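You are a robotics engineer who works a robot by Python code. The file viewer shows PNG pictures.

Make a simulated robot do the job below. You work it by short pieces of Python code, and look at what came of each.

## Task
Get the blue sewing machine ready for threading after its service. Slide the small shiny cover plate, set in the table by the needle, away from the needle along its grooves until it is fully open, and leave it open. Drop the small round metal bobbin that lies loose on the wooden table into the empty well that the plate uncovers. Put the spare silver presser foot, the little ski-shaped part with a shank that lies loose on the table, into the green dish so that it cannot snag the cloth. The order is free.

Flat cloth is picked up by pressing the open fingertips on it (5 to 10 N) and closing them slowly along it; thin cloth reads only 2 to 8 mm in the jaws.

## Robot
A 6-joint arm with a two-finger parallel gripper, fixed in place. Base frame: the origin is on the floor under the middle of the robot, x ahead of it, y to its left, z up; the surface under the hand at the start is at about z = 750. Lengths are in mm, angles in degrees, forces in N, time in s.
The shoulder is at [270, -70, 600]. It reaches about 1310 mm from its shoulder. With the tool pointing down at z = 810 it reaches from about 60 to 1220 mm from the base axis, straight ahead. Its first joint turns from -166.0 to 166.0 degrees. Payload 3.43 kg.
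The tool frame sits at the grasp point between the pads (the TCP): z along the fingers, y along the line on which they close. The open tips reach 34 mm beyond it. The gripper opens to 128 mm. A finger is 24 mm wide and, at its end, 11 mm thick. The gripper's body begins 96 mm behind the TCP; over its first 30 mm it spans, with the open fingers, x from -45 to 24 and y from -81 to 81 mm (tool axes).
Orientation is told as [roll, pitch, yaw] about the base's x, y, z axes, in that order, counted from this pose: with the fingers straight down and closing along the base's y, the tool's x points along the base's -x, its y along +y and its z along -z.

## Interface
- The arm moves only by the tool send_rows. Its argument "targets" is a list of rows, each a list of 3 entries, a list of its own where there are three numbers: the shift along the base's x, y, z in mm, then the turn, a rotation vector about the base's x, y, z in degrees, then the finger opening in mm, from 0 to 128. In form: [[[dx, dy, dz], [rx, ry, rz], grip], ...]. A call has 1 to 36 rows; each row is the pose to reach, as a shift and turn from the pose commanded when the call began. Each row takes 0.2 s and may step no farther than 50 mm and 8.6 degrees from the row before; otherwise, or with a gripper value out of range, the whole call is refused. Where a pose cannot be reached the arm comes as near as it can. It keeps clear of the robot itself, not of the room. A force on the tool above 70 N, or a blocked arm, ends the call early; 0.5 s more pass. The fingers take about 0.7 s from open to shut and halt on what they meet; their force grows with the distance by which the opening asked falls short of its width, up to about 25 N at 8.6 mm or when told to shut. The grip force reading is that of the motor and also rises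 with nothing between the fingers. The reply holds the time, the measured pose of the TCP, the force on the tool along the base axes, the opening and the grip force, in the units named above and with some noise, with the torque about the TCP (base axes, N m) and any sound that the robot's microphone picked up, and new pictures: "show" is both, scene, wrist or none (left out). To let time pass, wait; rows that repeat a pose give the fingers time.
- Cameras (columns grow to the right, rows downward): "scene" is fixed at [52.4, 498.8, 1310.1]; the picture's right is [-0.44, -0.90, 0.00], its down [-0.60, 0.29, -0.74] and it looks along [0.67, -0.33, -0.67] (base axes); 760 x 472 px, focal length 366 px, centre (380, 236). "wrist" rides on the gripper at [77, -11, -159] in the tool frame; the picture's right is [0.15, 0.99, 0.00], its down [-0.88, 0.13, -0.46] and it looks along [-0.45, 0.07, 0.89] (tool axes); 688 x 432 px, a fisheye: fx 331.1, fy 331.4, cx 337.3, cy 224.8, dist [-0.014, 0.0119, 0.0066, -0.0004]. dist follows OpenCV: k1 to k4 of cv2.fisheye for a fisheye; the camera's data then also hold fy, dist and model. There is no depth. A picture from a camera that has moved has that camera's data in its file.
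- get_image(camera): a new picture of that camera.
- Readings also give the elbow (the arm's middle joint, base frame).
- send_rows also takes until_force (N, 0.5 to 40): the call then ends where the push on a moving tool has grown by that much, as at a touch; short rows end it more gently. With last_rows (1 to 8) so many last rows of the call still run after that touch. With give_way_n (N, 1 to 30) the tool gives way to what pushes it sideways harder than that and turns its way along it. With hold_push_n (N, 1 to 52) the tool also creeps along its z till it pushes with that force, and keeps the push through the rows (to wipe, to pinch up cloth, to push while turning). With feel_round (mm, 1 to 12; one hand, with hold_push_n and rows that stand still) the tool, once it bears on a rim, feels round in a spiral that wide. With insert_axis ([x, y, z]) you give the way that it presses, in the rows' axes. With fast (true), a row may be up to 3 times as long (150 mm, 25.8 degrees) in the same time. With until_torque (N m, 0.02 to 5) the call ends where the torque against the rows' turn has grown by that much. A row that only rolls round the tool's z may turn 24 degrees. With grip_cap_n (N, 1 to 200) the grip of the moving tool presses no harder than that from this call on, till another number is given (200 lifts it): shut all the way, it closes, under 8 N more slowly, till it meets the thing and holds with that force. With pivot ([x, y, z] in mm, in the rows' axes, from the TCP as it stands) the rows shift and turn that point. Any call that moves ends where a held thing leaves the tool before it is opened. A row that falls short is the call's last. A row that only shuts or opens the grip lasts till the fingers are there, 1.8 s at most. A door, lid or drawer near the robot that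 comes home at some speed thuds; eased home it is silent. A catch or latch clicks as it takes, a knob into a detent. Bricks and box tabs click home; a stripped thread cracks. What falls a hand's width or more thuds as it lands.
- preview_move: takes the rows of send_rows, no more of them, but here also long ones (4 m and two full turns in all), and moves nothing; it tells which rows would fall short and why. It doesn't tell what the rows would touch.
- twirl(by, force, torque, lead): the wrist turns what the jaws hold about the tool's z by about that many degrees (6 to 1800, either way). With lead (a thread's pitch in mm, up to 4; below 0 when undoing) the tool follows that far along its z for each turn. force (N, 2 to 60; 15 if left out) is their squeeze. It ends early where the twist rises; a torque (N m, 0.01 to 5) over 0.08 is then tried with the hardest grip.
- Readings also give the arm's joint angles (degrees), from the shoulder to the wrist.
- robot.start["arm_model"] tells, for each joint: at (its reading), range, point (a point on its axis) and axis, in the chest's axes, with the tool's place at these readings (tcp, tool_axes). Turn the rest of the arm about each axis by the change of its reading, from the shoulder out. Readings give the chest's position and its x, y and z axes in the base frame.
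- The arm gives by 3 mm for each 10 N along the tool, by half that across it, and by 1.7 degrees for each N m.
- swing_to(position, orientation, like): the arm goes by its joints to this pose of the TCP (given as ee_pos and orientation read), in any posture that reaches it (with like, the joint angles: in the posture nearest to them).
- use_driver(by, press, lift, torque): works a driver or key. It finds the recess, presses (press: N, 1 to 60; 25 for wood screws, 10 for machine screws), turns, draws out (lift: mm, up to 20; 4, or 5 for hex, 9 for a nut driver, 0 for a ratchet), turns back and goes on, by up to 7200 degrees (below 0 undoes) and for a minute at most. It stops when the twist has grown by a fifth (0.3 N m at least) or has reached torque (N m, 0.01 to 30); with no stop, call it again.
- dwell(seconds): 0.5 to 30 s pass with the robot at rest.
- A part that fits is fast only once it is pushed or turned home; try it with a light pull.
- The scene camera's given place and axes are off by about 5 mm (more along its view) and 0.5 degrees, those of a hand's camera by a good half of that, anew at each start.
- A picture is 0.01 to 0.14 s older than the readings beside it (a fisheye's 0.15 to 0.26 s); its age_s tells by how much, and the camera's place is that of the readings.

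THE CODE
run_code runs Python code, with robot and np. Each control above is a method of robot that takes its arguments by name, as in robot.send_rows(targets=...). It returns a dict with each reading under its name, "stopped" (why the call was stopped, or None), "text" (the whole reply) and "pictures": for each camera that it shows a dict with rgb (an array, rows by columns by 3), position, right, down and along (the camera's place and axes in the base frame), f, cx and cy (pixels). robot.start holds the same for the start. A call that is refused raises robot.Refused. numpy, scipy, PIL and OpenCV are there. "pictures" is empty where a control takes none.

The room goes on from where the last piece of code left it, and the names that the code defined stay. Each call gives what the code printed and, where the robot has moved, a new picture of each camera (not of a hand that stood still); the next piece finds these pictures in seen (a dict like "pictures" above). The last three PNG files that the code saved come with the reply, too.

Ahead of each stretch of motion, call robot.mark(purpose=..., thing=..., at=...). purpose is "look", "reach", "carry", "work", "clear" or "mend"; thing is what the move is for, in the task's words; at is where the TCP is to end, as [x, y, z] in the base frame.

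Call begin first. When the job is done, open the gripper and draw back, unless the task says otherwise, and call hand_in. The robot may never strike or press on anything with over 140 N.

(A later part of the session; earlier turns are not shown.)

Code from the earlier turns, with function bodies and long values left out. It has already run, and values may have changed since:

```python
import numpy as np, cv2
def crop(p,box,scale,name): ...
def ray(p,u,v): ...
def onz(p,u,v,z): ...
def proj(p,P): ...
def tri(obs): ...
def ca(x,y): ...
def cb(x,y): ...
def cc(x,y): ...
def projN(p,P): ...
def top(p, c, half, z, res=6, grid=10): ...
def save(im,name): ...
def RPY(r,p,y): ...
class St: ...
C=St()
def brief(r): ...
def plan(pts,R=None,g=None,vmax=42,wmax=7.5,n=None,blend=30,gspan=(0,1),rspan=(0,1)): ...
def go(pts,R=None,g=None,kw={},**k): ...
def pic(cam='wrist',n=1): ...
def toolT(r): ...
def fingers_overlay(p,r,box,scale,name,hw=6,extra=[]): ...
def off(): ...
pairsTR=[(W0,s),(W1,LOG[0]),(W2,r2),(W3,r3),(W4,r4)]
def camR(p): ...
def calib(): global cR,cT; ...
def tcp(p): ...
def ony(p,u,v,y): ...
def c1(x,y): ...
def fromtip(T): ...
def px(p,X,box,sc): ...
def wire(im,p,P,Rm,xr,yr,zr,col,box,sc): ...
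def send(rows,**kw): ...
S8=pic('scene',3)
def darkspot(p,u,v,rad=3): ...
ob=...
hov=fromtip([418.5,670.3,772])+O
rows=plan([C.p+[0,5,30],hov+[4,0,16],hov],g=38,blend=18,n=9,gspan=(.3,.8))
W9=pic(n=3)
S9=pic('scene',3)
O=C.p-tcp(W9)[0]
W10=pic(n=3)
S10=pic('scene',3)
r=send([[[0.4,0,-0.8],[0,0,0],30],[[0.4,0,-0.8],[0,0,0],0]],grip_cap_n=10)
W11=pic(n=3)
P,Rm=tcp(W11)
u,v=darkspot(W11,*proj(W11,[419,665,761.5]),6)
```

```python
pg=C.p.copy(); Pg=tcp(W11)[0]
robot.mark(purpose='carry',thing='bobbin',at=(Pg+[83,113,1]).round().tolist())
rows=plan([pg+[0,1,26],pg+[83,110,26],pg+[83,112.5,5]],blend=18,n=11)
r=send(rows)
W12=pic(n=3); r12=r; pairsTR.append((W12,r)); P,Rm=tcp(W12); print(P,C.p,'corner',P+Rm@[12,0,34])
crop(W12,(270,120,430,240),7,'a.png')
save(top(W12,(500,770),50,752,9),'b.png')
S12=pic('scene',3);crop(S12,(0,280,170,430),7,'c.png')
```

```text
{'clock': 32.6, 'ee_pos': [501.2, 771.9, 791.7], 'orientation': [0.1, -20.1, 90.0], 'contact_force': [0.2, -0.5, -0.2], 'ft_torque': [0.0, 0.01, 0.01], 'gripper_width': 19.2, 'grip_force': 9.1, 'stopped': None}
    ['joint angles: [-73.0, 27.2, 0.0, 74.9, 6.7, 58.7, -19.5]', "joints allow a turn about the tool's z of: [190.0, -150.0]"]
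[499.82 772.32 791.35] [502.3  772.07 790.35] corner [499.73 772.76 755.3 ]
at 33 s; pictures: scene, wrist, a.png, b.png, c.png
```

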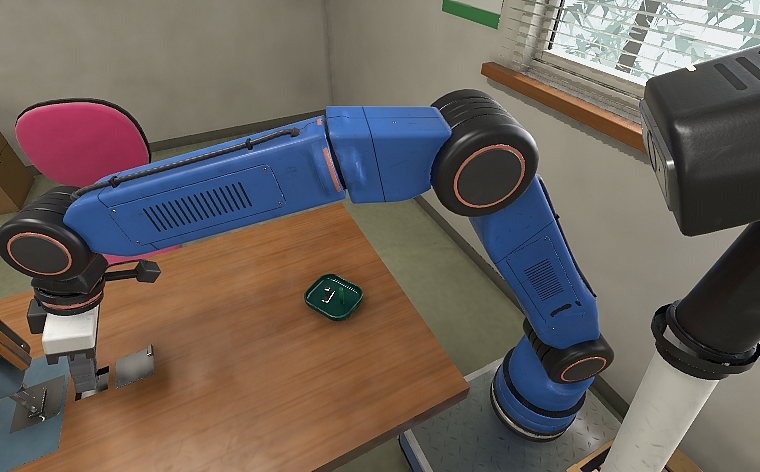

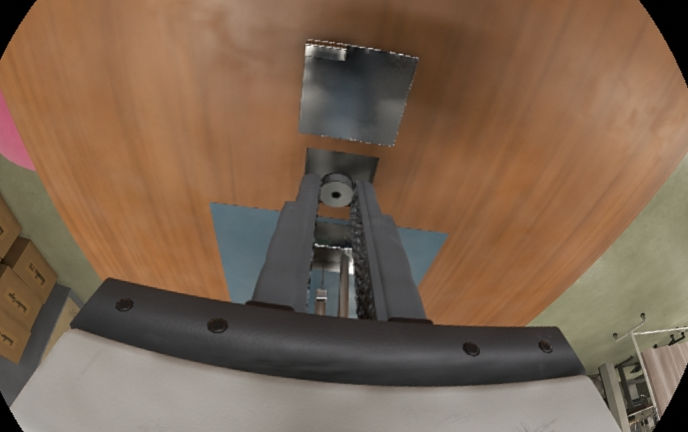

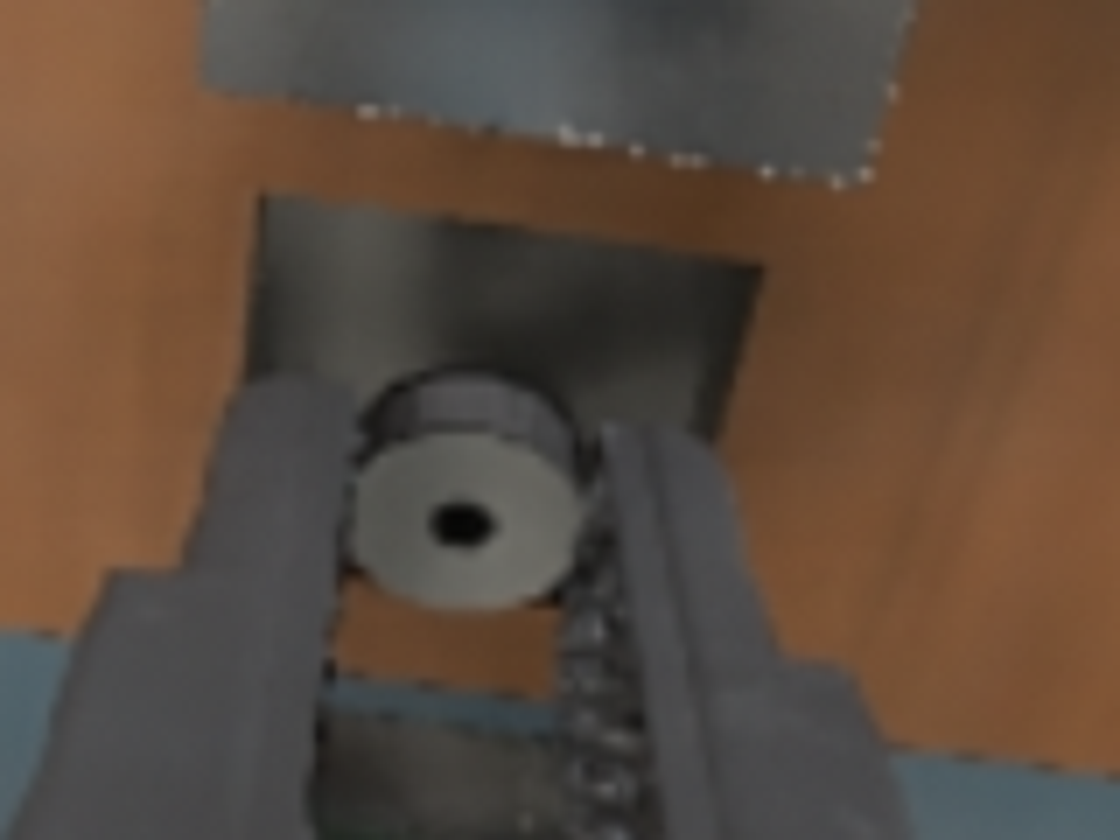

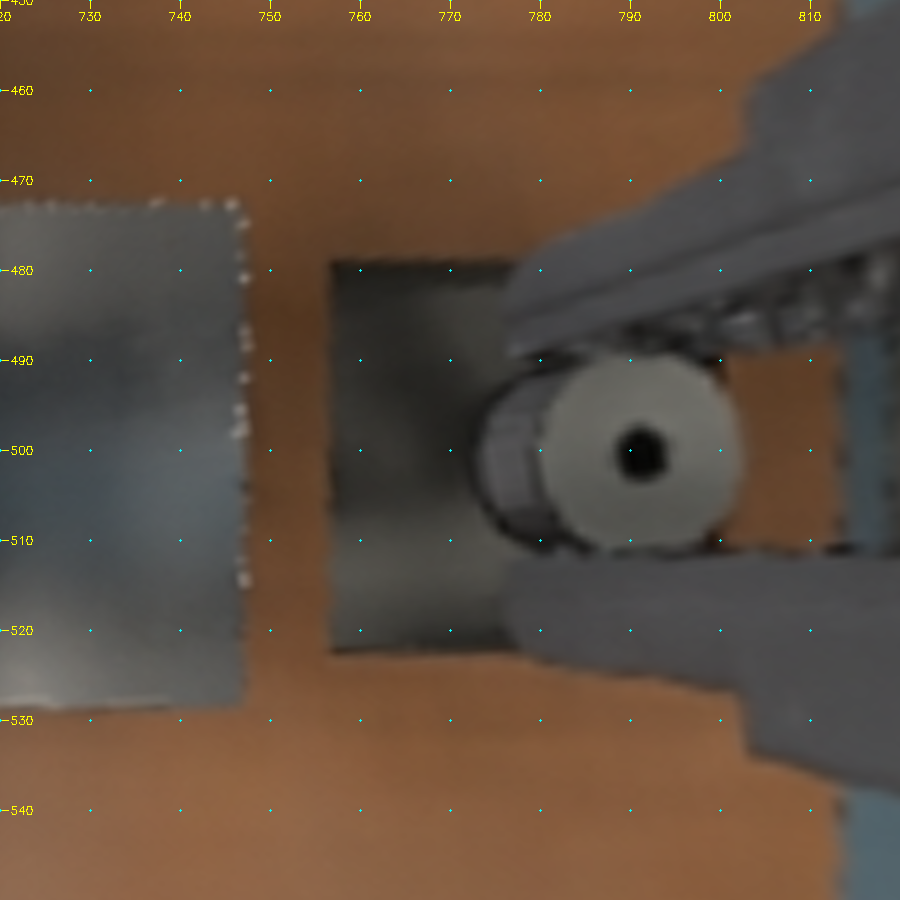

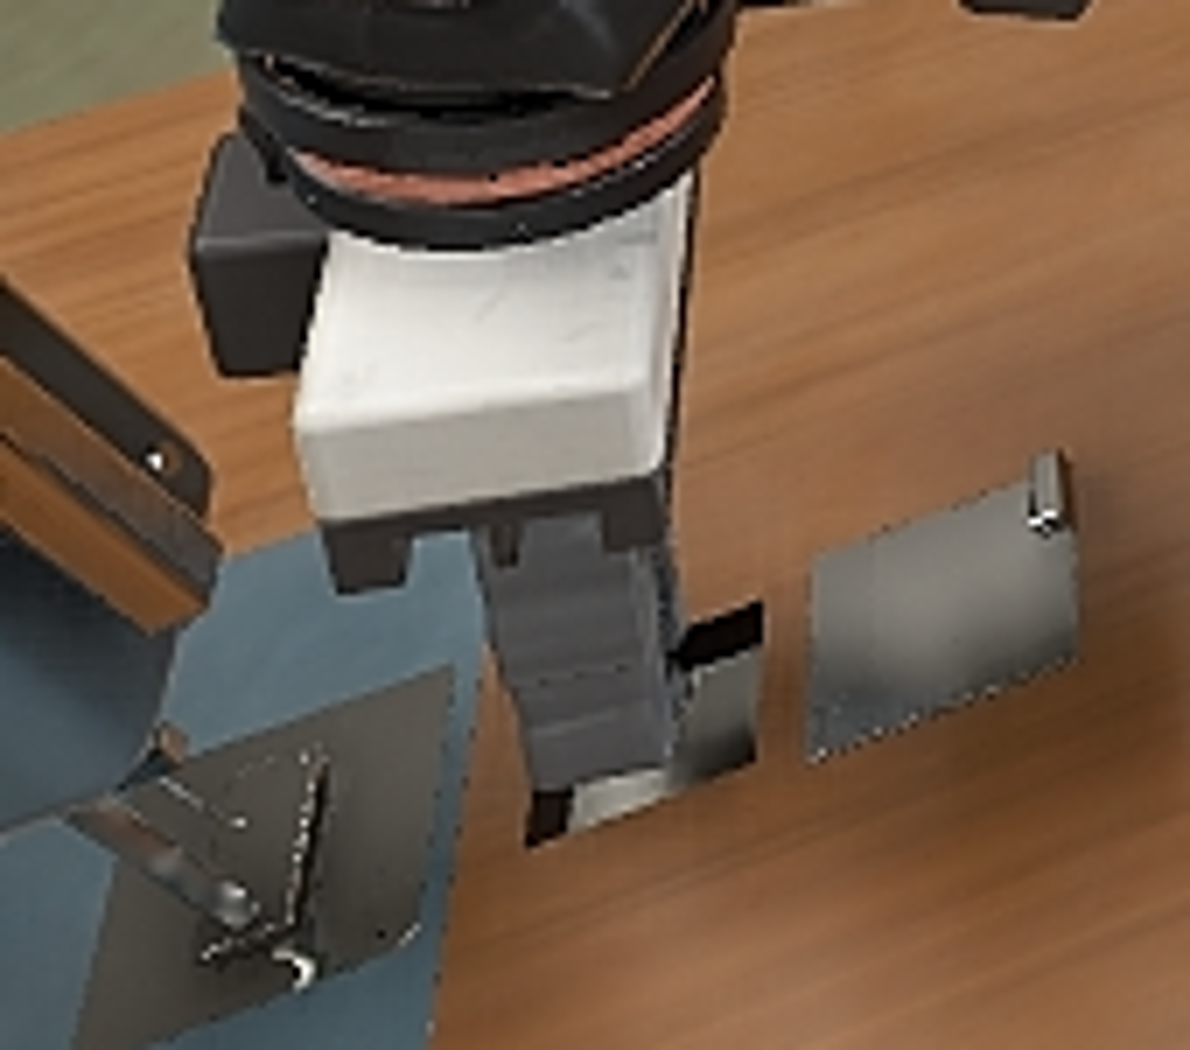

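```python
r=send([[[0,-.6,-1.5],[0,0,0],0],[[0,-1,-2.7],[0,0,0],0]])
robot.mark(purpose='clear',thing='bobbin',at=[500,690,910])
r=send([[[0,0,0],[0,0,0],32]])
W13=pic(n=2); crop(W13,(270,120,430,240),7,'a.png')
```

```text
{'clock': 33.2, 'ee_pos': [500.0, 770.3, 789.6], 'orientation': [0.1, -20.2, 90.0], 'contact_force': [0.0, 0.1, 0.2], 'ft_torque': [-0.02, 0.01, 0.0], 'gripper_width': 19.2, 'grip_force': 8.6, 'stopped': None}
    ['joint angles: [-73.1, 27.1, 0.0, 75.4, 6.7, 58.3, -19.5]', "joints allow a turn about the tool's z of: [190.0, -150.0]"]
{'clock': 34.2, 'ee_pos': [500.4, 770.2, 789.3], 'orientation': [0.2, -20.1, 90.0], 'contact_force': [-0.2, -0.8, 0.1], 'ft_torque': [0.0, -0.04, 0.01], 'gripper_width': 32.2, 'grip_force': 0.1, 'stopped': None}
    ['mean force: [0.0, 0.2, 0.02]', 'joint angles: [-73.0, 27.1, 0.0, 75.3, 6.8, 58.4, -19.6]', "joints allow a turn about the tool's z of: [190.0, -150.0]"]
at 34 s; pictures: scene, wrist, a.png
```

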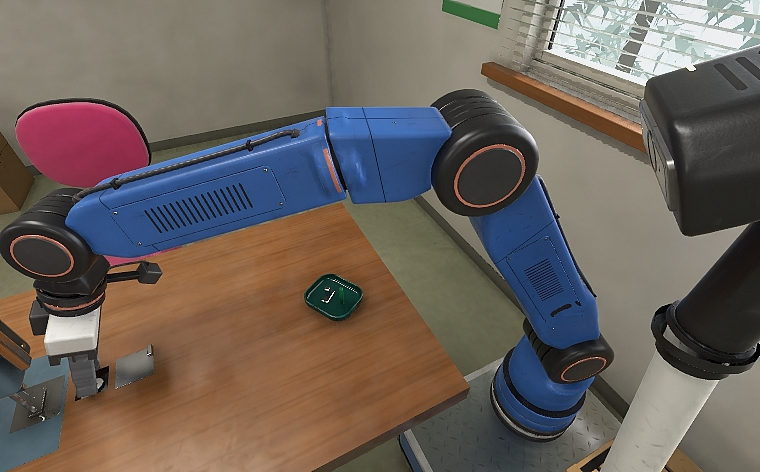

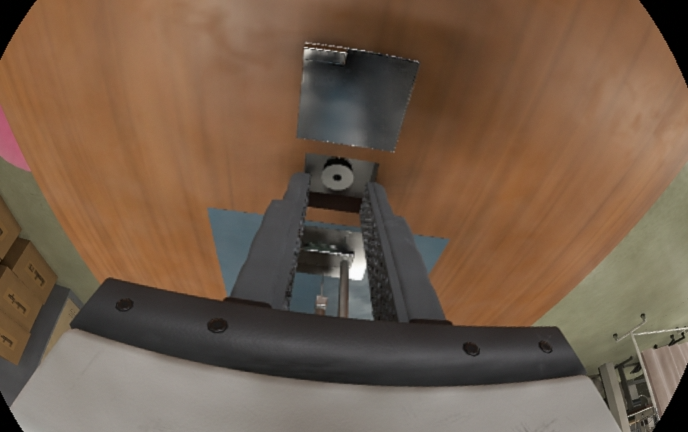

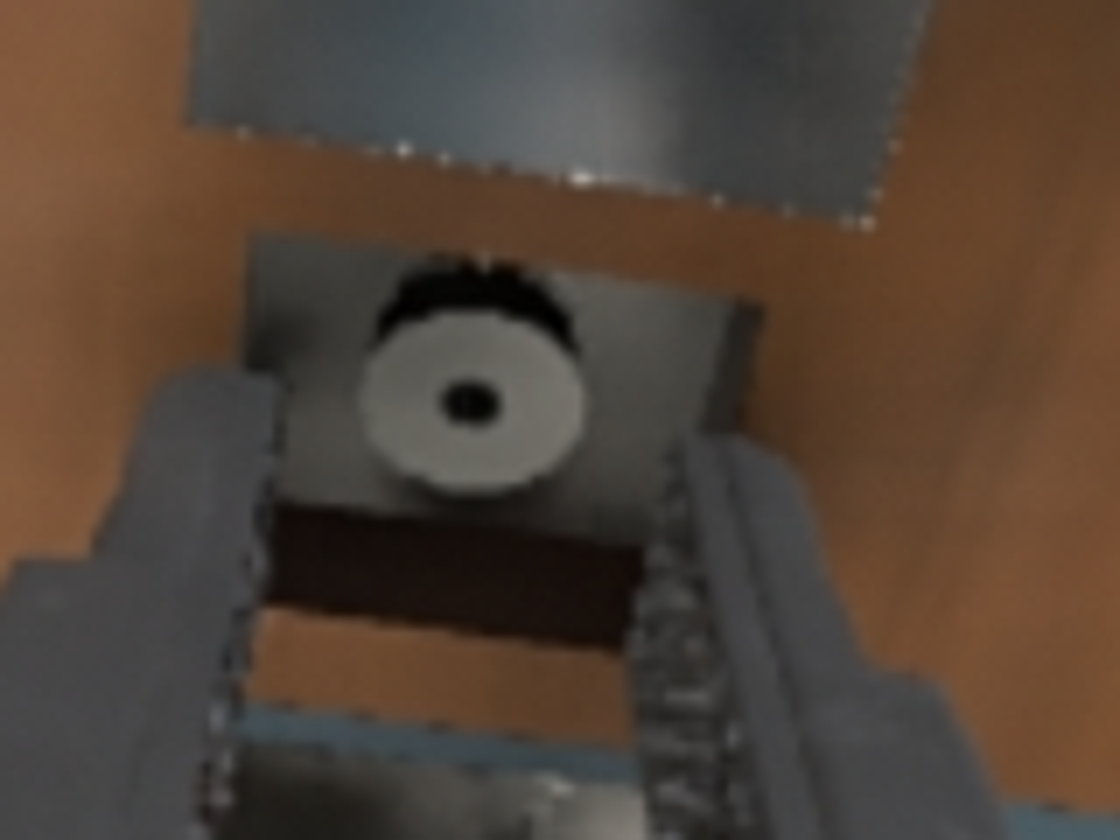

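```python
robot.mark(purpose='clear',thing='bobbin',at=[500,670,930])
r=go([C.p+[0,-20,55],C.p+[0,-100,140]],g=100,gspan=(.25,.9))
S14=pic('scene',3);W14=pic(n=2)
crop(S14,(0,260,400,472),3,'a.png')
save(np.hstack([top(S8,(500.5,762.5),70,750,4),top(S14,(500.5,762.5),70,750,4)]),'b.png')
```

```text
{'clock': 36.0, 'ee_pos': [500.1, 670.9, 931.9], 'orientation': [-0.1, -20.2, 90.1], 'contact_force': [-0.1, 0.5, 0.1], 'ft_torque': [-0.01, -0.03, 0.01], 'gripper_width': 99.8, 'grip_force': 0.0, 'stopped': None}
    ['joint angles: [-70.7, 16.2, 0.0, 75.5, 6.9, 69.1, -20.6]', "joints allow a turn about the tool's z of: [190.0, -150.0]"]
at 36 s; pictures: scene, wrist, a.png, b.png
```

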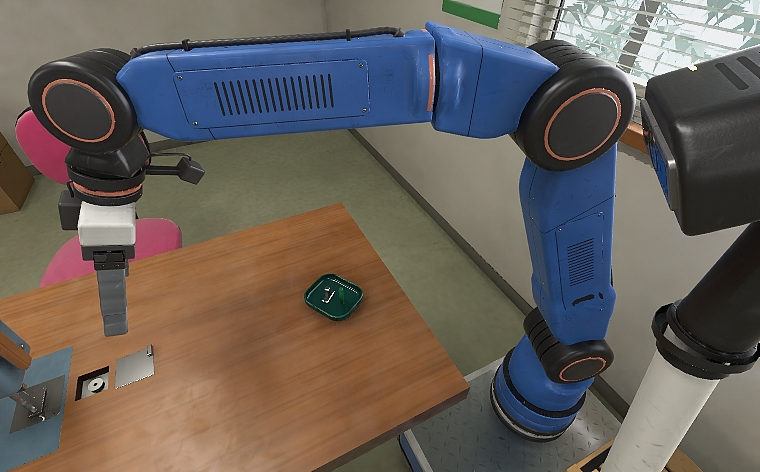

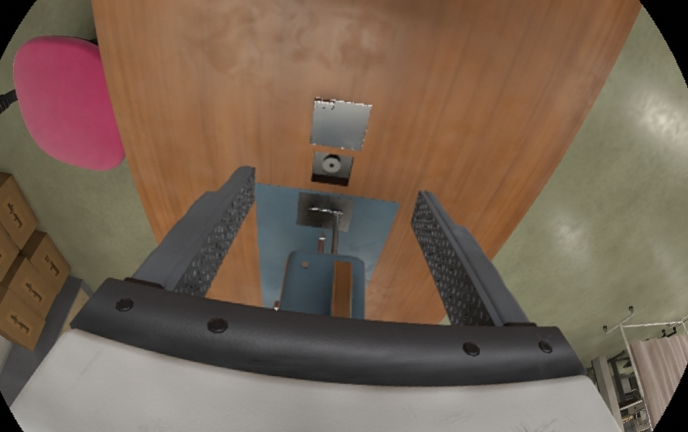

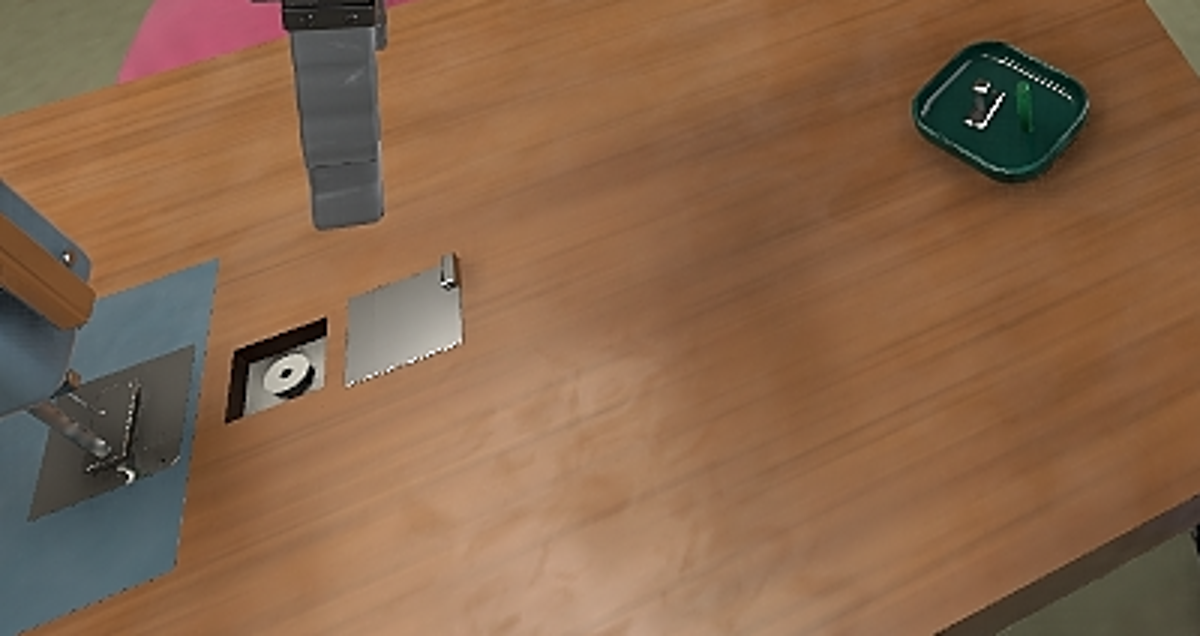

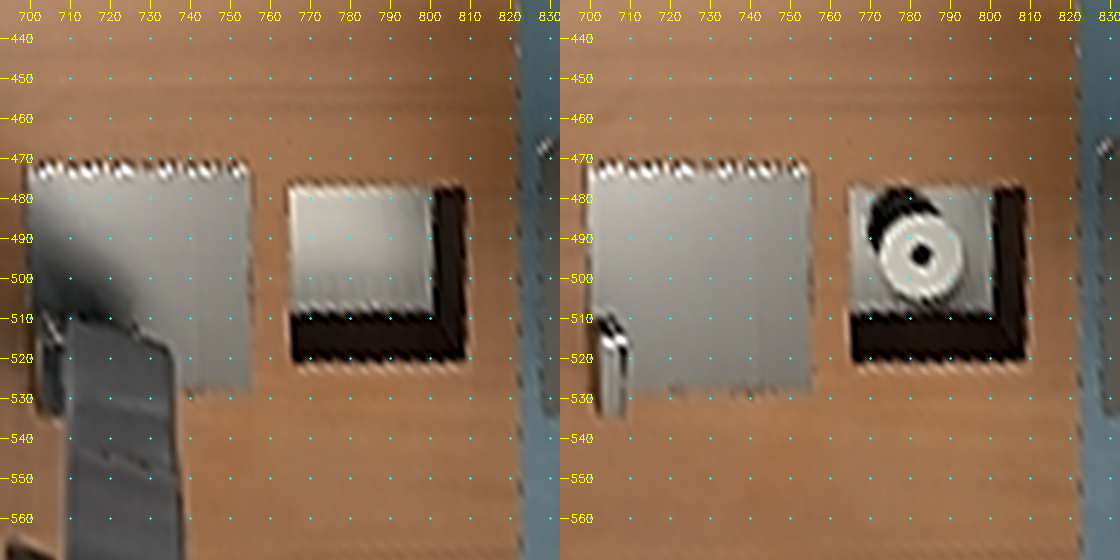

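Request:
hand_in()

```text
Handed in.
```

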